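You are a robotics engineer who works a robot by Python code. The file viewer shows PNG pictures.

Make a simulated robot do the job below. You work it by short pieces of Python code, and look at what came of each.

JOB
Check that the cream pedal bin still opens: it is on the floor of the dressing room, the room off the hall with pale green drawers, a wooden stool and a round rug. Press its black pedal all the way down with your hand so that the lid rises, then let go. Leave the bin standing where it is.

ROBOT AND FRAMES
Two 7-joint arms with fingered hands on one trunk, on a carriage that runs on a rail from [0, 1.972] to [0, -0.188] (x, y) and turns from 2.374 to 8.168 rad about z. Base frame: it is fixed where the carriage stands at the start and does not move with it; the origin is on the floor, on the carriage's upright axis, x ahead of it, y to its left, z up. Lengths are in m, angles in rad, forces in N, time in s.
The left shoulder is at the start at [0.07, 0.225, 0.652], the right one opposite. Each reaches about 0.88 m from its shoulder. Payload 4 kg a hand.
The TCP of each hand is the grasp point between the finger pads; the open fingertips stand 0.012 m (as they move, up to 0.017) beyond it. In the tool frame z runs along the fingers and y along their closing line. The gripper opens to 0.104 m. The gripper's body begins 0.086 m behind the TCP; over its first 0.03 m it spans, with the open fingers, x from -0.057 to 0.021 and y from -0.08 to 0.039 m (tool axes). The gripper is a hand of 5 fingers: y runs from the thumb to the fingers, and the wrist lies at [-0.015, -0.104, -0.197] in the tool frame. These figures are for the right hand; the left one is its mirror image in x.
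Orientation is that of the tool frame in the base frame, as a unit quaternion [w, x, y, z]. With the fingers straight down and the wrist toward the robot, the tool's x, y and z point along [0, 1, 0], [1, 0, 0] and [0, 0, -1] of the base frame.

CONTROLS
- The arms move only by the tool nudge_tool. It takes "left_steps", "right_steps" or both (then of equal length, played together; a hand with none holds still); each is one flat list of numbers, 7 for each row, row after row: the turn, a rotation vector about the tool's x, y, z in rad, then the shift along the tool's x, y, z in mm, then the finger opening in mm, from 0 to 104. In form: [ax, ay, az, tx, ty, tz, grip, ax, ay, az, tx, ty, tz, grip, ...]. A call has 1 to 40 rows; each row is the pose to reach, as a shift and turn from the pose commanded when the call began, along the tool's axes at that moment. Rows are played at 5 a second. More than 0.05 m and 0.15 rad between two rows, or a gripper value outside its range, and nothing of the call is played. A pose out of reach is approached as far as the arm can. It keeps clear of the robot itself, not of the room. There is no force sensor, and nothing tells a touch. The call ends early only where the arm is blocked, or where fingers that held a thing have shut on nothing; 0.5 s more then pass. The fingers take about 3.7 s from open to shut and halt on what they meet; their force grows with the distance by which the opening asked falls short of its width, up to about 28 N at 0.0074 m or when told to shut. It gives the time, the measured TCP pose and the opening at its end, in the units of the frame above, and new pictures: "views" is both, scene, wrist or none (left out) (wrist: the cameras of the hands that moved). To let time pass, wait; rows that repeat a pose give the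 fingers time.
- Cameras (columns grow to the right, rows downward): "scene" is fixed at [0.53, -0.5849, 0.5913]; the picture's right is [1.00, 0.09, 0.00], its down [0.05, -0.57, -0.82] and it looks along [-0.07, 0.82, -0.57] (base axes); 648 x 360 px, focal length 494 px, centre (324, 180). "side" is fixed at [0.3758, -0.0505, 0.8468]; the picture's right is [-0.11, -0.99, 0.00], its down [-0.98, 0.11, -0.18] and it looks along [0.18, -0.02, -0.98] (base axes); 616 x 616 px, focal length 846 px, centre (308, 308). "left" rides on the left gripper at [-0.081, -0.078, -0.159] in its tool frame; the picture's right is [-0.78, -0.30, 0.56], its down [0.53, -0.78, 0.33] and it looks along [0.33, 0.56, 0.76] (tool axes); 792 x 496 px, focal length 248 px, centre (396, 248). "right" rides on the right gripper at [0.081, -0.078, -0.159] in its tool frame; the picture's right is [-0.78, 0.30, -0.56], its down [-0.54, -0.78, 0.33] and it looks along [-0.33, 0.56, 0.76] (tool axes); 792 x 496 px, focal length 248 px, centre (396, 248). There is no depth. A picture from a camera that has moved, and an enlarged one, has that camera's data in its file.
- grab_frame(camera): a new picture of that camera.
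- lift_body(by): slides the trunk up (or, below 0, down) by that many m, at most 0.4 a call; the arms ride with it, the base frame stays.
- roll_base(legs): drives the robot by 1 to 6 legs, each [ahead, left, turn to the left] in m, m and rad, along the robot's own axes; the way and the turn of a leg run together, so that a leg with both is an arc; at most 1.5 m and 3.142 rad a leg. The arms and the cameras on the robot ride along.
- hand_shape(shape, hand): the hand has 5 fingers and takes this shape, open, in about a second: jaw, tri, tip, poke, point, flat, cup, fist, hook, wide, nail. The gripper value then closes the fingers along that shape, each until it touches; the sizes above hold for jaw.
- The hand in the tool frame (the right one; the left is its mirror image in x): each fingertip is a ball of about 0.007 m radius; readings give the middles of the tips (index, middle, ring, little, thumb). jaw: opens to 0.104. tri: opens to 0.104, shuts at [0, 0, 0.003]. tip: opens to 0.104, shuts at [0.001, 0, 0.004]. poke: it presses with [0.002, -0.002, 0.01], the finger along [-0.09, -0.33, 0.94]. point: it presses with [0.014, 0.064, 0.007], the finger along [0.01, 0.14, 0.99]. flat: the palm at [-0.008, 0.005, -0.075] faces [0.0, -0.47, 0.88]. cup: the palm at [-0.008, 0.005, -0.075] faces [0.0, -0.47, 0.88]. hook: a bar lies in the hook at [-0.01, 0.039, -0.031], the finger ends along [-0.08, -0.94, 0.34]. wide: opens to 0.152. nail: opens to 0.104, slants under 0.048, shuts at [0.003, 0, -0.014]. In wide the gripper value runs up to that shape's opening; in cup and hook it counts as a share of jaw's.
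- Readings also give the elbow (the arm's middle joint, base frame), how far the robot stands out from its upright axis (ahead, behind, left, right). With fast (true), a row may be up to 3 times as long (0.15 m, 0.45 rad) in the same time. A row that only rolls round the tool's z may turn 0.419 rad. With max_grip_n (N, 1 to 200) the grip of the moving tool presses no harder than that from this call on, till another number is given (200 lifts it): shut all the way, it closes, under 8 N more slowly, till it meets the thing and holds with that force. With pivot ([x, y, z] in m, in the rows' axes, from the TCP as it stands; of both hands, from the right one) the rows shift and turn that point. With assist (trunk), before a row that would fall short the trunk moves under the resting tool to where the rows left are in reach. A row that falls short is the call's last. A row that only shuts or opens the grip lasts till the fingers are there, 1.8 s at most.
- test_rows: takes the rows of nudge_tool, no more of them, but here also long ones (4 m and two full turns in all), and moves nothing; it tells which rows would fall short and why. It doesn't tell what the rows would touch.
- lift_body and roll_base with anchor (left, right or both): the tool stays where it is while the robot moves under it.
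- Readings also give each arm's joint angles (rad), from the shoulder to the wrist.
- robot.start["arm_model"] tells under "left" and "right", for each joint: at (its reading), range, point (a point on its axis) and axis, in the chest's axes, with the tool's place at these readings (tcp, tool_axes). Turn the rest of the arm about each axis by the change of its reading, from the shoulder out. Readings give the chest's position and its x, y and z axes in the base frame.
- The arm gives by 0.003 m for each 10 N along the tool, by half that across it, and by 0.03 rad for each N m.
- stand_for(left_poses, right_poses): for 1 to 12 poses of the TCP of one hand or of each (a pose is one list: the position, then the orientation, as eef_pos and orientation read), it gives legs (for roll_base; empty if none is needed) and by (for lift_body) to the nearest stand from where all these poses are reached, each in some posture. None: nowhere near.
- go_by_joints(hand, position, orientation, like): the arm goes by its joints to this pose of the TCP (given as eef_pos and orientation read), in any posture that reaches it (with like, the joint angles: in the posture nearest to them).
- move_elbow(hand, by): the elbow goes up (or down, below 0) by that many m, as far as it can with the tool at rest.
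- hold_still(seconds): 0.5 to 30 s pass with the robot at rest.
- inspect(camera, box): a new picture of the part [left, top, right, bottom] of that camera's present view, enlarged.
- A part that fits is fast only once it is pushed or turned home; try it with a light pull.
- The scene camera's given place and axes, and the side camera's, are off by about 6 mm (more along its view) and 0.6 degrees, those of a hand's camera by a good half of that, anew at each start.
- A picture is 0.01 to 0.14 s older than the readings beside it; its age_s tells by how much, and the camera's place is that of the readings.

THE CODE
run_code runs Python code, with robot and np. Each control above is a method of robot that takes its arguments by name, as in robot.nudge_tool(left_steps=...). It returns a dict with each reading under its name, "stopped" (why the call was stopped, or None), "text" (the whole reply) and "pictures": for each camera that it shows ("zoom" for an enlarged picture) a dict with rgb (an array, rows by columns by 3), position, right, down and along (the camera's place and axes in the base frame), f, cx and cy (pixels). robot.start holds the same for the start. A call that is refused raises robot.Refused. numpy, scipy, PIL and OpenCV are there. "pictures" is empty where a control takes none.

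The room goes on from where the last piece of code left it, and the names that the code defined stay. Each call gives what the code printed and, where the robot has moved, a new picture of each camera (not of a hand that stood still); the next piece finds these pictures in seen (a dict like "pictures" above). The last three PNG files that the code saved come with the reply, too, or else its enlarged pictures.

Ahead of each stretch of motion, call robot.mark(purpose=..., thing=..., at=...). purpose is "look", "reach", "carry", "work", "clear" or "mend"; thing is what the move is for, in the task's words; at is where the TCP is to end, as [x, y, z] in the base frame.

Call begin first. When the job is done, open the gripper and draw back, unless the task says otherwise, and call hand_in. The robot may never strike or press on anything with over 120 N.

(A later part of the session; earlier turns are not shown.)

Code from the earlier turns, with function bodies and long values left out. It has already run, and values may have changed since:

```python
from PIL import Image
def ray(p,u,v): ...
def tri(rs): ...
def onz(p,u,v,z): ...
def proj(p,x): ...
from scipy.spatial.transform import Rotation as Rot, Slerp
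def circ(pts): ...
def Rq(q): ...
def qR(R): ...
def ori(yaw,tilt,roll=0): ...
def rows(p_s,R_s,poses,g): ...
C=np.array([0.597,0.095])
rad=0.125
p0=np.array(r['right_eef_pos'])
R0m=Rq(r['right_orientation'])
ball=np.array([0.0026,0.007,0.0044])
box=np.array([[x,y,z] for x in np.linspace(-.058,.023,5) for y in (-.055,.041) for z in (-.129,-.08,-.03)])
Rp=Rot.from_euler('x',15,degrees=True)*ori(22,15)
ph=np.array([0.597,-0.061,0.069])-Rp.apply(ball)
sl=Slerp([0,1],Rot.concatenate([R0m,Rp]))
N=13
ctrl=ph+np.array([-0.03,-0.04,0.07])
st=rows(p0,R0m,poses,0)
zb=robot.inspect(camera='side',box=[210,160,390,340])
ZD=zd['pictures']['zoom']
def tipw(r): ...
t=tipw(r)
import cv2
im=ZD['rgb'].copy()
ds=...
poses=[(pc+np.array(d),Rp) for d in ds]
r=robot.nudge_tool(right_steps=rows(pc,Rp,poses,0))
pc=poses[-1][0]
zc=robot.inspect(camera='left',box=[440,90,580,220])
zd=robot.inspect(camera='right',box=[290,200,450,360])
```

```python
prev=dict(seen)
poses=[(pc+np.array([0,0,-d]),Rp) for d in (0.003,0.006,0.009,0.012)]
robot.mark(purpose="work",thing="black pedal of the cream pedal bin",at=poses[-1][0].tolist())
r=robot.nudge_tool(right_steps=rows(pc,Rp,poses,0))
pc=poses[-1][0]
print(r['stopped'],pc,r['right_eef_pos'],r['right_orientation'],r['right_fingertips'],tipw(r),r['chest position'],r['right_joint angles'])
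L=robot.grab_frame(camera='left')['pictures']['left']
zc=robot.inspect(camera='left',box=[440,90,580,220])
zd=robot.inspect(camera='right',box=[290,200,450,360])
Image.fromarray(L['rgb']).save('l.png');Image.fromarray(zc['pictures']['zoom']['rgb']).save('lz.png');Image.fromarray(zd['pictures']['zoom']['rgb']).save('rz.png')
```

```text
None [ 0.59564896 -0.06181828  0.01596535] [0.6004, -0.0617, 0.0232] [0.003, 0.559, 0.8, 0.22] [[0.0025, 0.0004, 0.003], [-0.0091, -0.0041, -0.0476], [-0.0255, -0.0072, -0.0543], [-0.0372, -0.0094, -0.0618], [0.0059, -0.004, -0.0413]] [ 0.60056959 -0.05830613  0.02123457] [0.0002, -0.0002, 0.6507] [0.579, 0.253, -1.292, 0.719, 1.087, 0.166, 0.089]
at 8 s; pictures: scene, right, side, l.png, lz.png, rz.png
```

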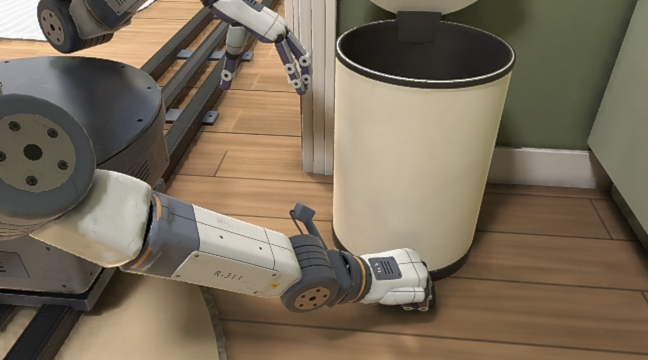

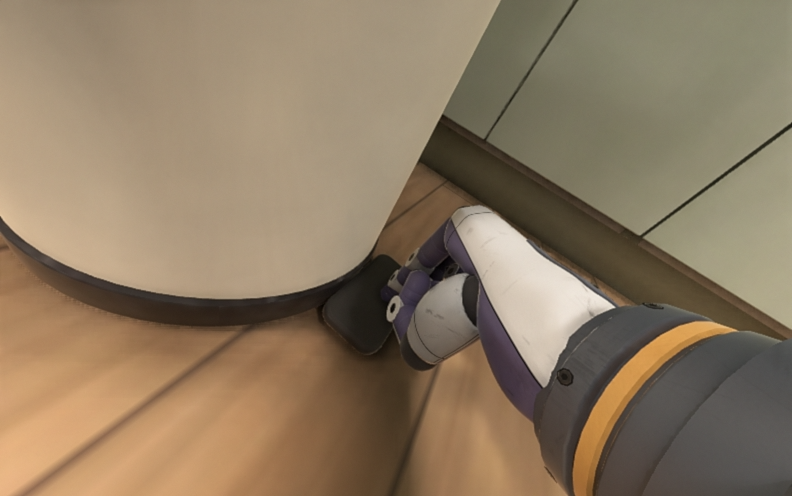

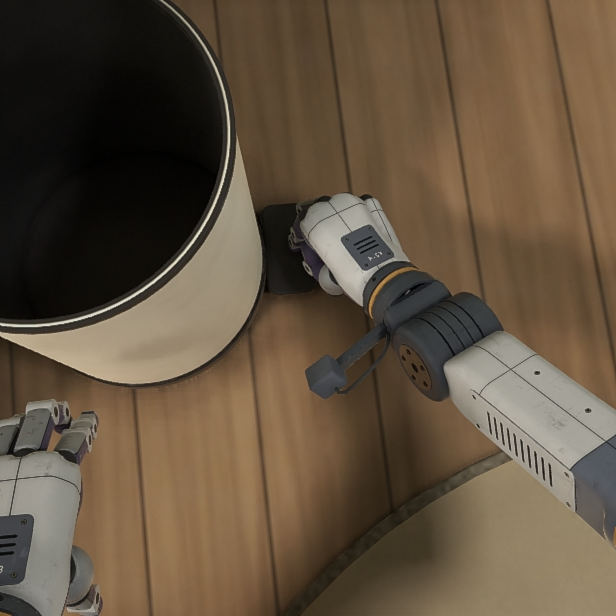

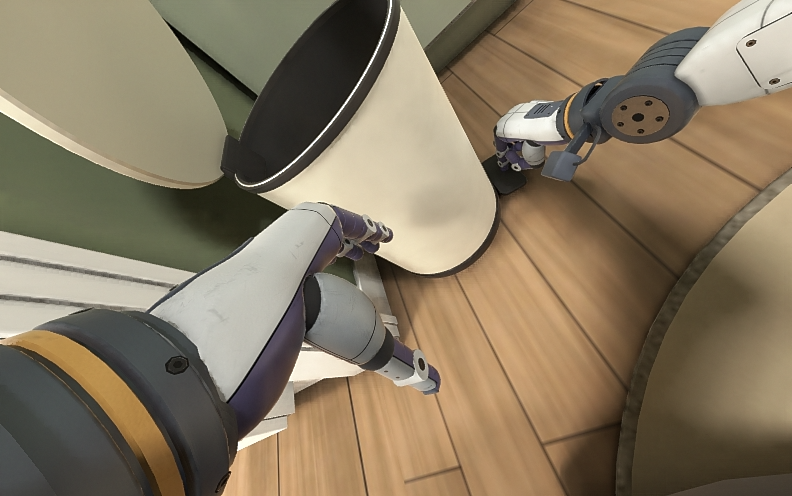

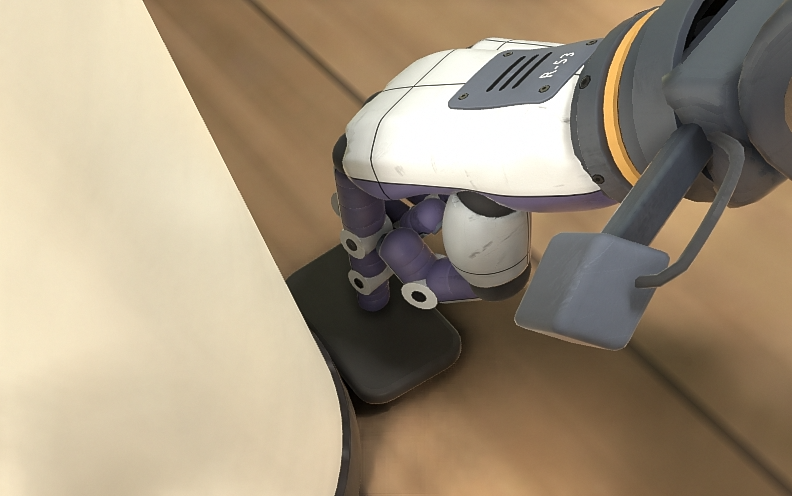

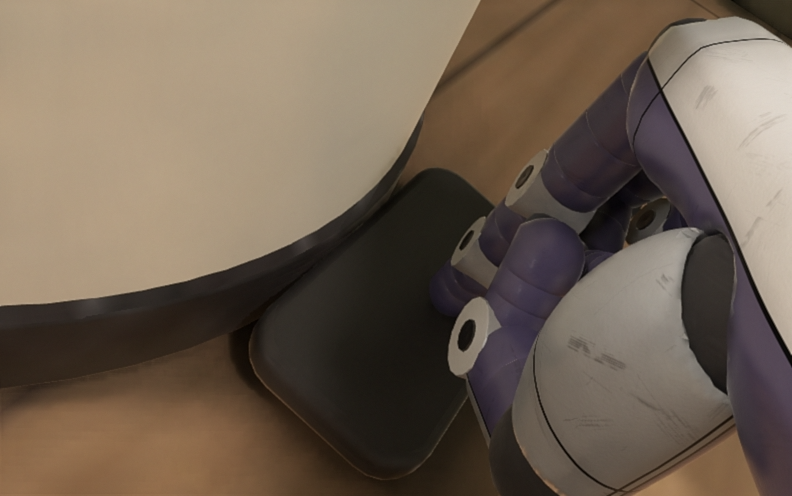

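```python
Lprev=L
poses=[(pc+np.array([0,0,-d]),Rp) for d in (0.0025,0.005)]
robot.mark(purpose="work",thing="black pedal of the cream pedal bin",at=poses[-1][0].tolist())
r=robot.nudge_tool(right_steps=rows(pc,Rp,poses,0))
pc=poses[-1][0]
print(r['stopped'],pc,r['right_eef_pos'],r['right_orientation'],r['right_fingertips'],tipw(r),r['chest position'],r['right_joint angles'])
L=robot.grab_frame(camera='left')['pictures']['left']
zc=robot.inspect(camera='left',box=[440,90,580,220])
zd=robot.inspect(camera='right',box=[290,200,450,360])
Image.fromarray(L['rgb']).save('l.png');Image.fromarray(zc['pictures']['zoom']['rgb']).save('lz.png');Image.fromarray(zd['pictures']['zoom']['rgb']).save('rz.png')
```

```text
None [ 0.59564896 -0.06181828  0.01096535] [0.6028, -0.0601, 0.0247] [0.005, 0.558, 0.799, 0.224] [[0.0036, -0.0009, 0.0019], [-0.0091, -0.0041, -0.0476], [-0.0255, -0.0072, -0.0543], [-0.0372, -0.0094, -0.0618], [0.0059, -0.004, -0.0413]] [ 0.60113172 -0.05646144  0.02353479] [-0.0032, -0.0003, 0.6525] [0.597, 0.244, -1.33, 0.693, 1.08, 0.192, 0.133]
at 9 s; pictures: scene, side, l.png, lz.png, rz.png
```

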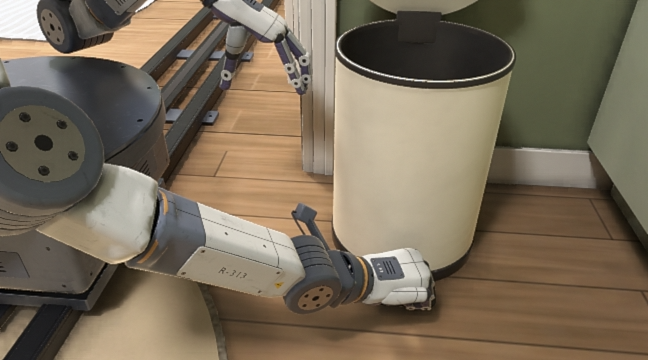

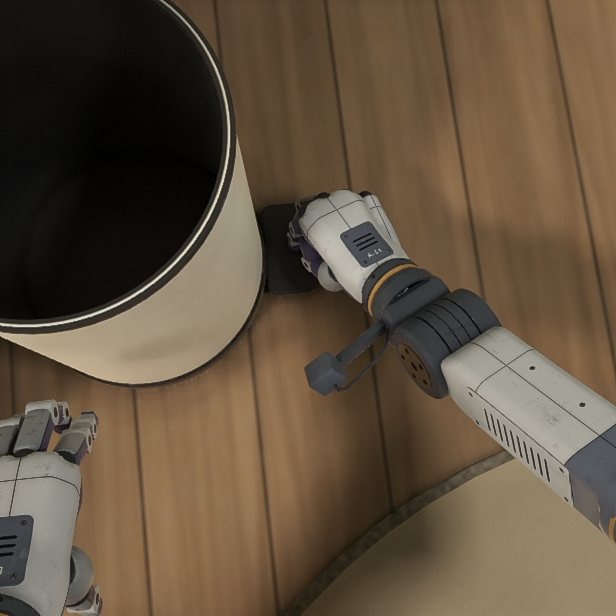

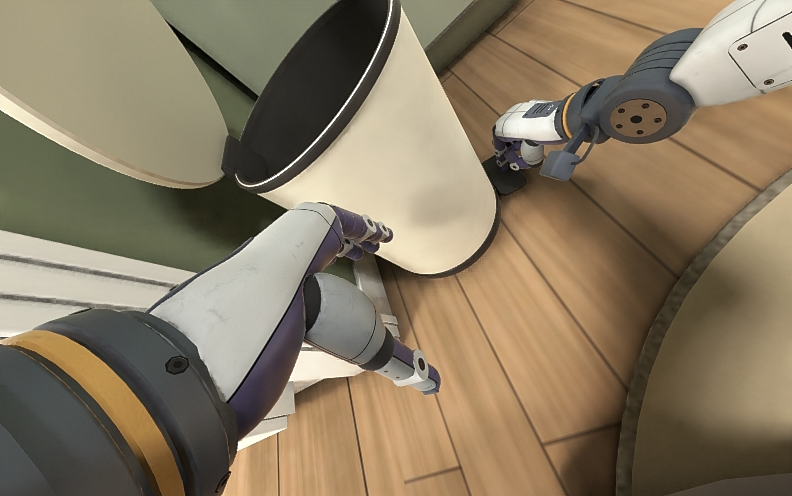

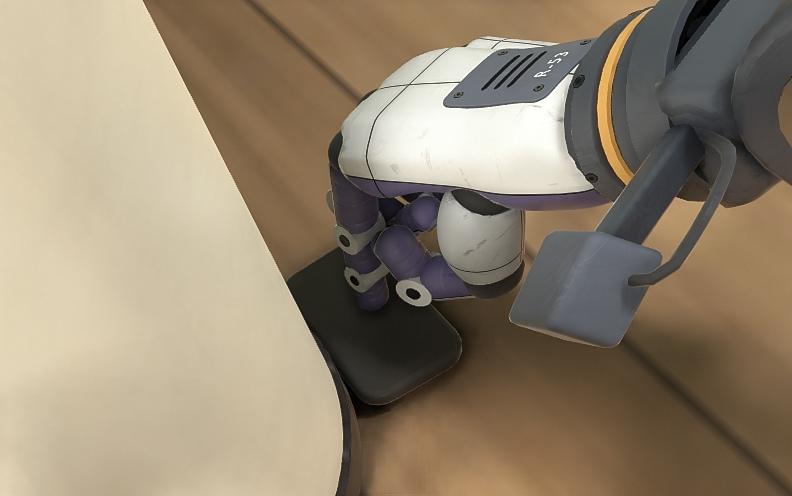

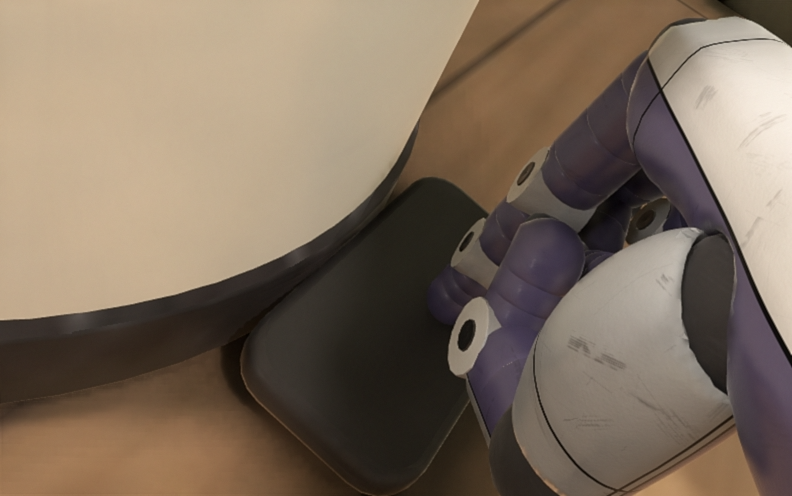

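```python
ds=[(0,0,z) for z in (0.007,0.013,0.019,0.025,0.030,0.035,0.040,0.047)]+[(-0.002,-0.003,0.060),(-0.012,-0.015,0.080),(-0.032,-0.036,0.104),(-0.056,-0.060,0.128),(-0.076,-0.080,0.147),(-0.087,-0.091,0.157),(-0.09,-0.094,0.16)]
poses=[(pc+np.array(d),Rp) for d in ds]
st=rows(pc,Rp,poses,0)
t=robot.test_rows(right_steps=st);print(t['text'])
if 'every row is in reach' in t['text']:
    robot.mark(purpose="clear",thing="black pedal of the cream pedal bin",at=poses[-1][0].tolist())
    r=robot.nudge_tool(right_steps=st)
    pc=poses[-1][0]
    print(r['text'],pc)
    L=robot.grab_frame(camera='left')['pictures']['left'];Image.fromarray(L['rgb']).save('l.png')
```

```text
every row is in reach
right fingertips at the last pose, as now bent (base frame): [[0.504, -0.153, 0.17], [0.495, -0.181, 0.21], [0.497, -0.199, 0.213], [0.498, -0.213, 0.216], [0.492, -0.165, 0.209]]
time: 12.7
left_eef_pos: [0.3675, 0.1034, 0.2738]
left_orientation: [0.001, 0.707, 0.707, 0.0]
left_finger_gap: 0.1035
left_shape: jaw
left_fingertips: [[-0.0061, 0.0577, 0.003], [0.0109, 0.0583, 0.0036], [0.028, 0.0604, -0.0004], [0.0435, 0.057, -0.0192], [-0.0008, -0.0584, 0.0027]]
left_joint angles: [-0.232, 0.073, -0.468, 2.368, -0.311, -1.532, 0.375]
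left_elbow: [0.0082, 0.2397, 0.3171]
right_eef_pos: [0.5073, -0.1579, 0.1723]
right_orientation: [0.001, 0.56, 0.8, 0.214]
right_finger_gap: 0.0
right_shape: poke
right_fingertips: [[0.002, -0.0008, 0.0032], [-0.0091, -0.0041, -0.0476], [-0.0255, -0.0072, -0.0543], [-0.0372, -0.0094, -0.0618], [0.0059, -0.004, -0.0413]]
right_joint angles: [-0.045, 0.501, -0.358, 1.738, 0.717, -0.504, -0.033]
right_elbow: [0.0746, -0.3824, 0.352]
right joints allow a turn about the tool's z of: [0.349, -0.349]
trunk travel left (down, up): [-0.147, 0.793]
robot x, y, heading: [-0.0004, -0.0013, -0.0]
stands out: [0.546, 0.228, 2.192, 0.458]
chest position: [-0.0007, 0.0007, 0.6511]
chest axes: [[1.0, 0.0, 0.0], [0.0, 1.0, 0.0], [0.0, 0.0, 1.0]] [ 0.50564896 -0.15581828  0.17096535]
at 13 s; pictures: scene, right, side, l.png
```

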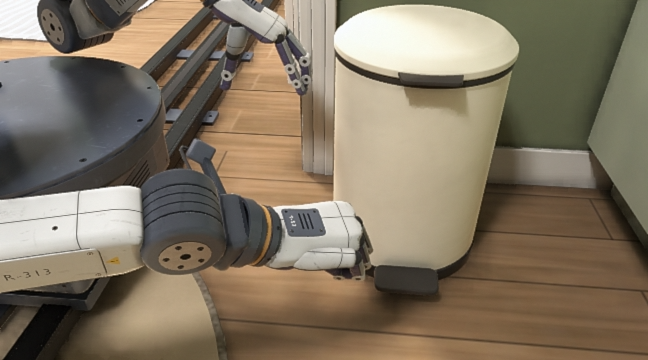

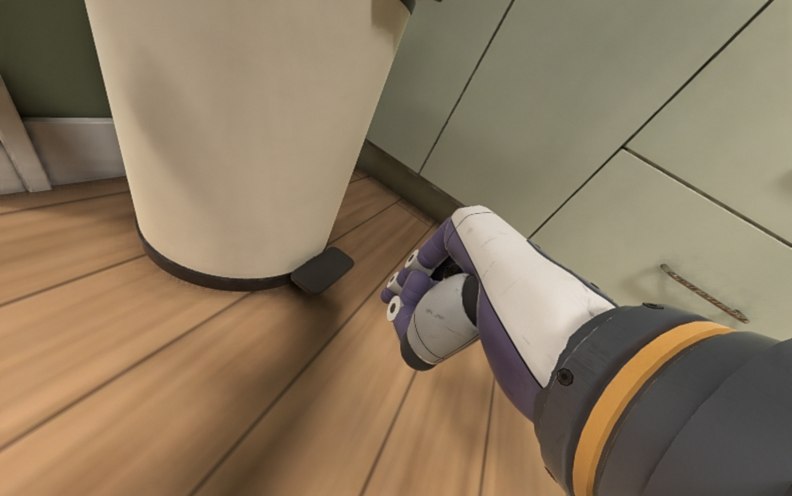

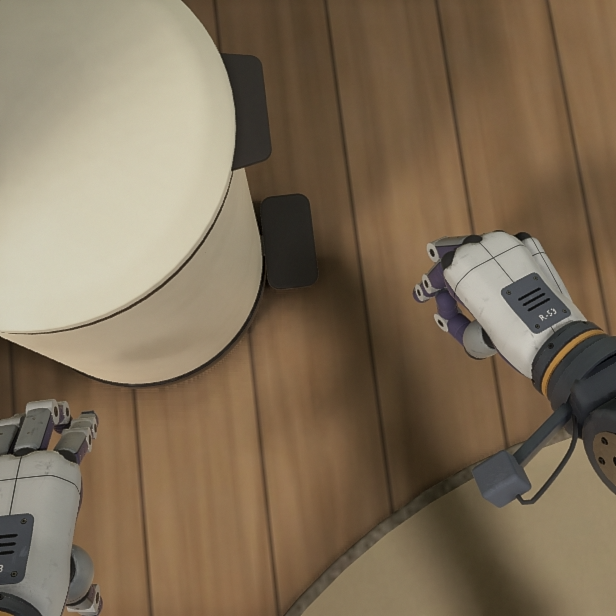

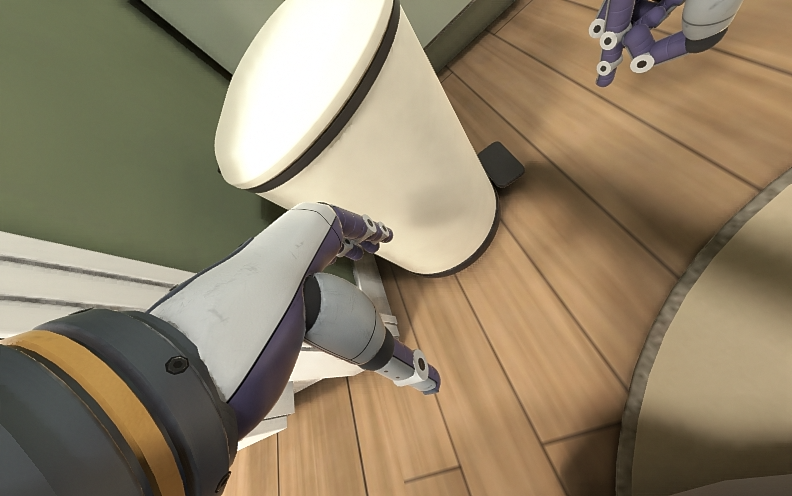

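```python
robot.mark(purpose="clear",thing="black pedal of the cream pedal bin",at=pc.tolist())
r=robot.hand_shape(shape='jaw',hand='right')
print(r['stopped'],r['right_eef_pos'],r['right_finger_gap'])
```

```text
None [0.5076, -0.1574, 0.172] 0.0944
at 14 s; pictures: scene, right, side
```

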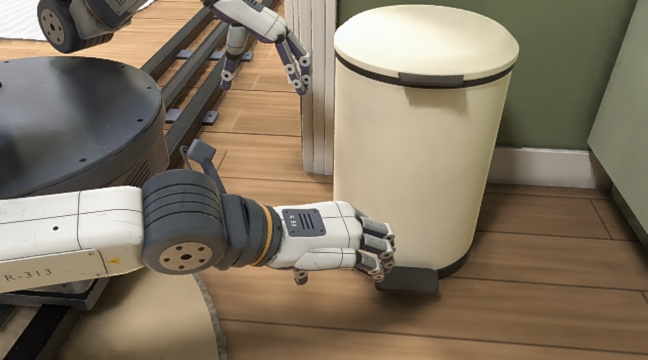

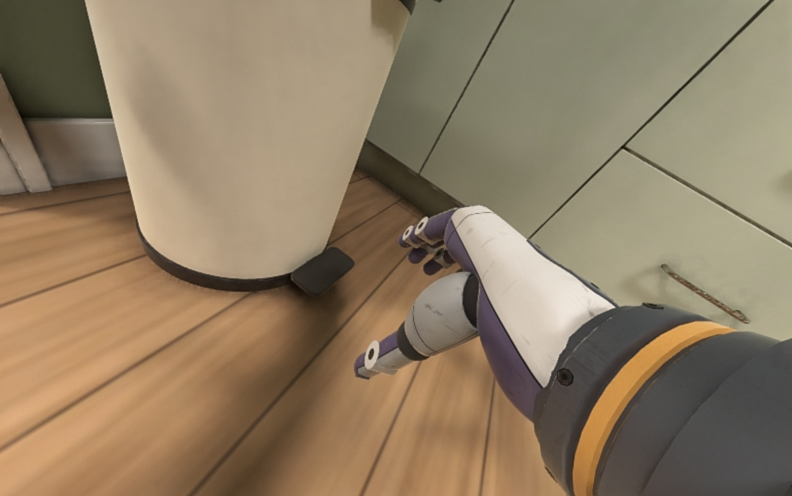

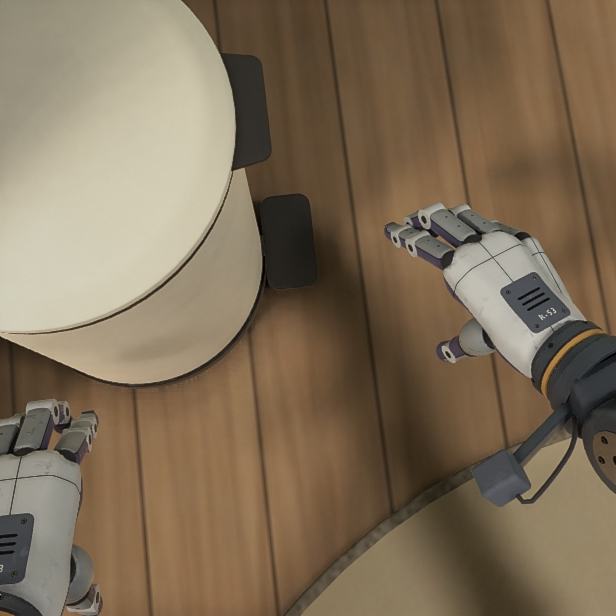

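Request:
hand_in()

```text
Handed in.
```

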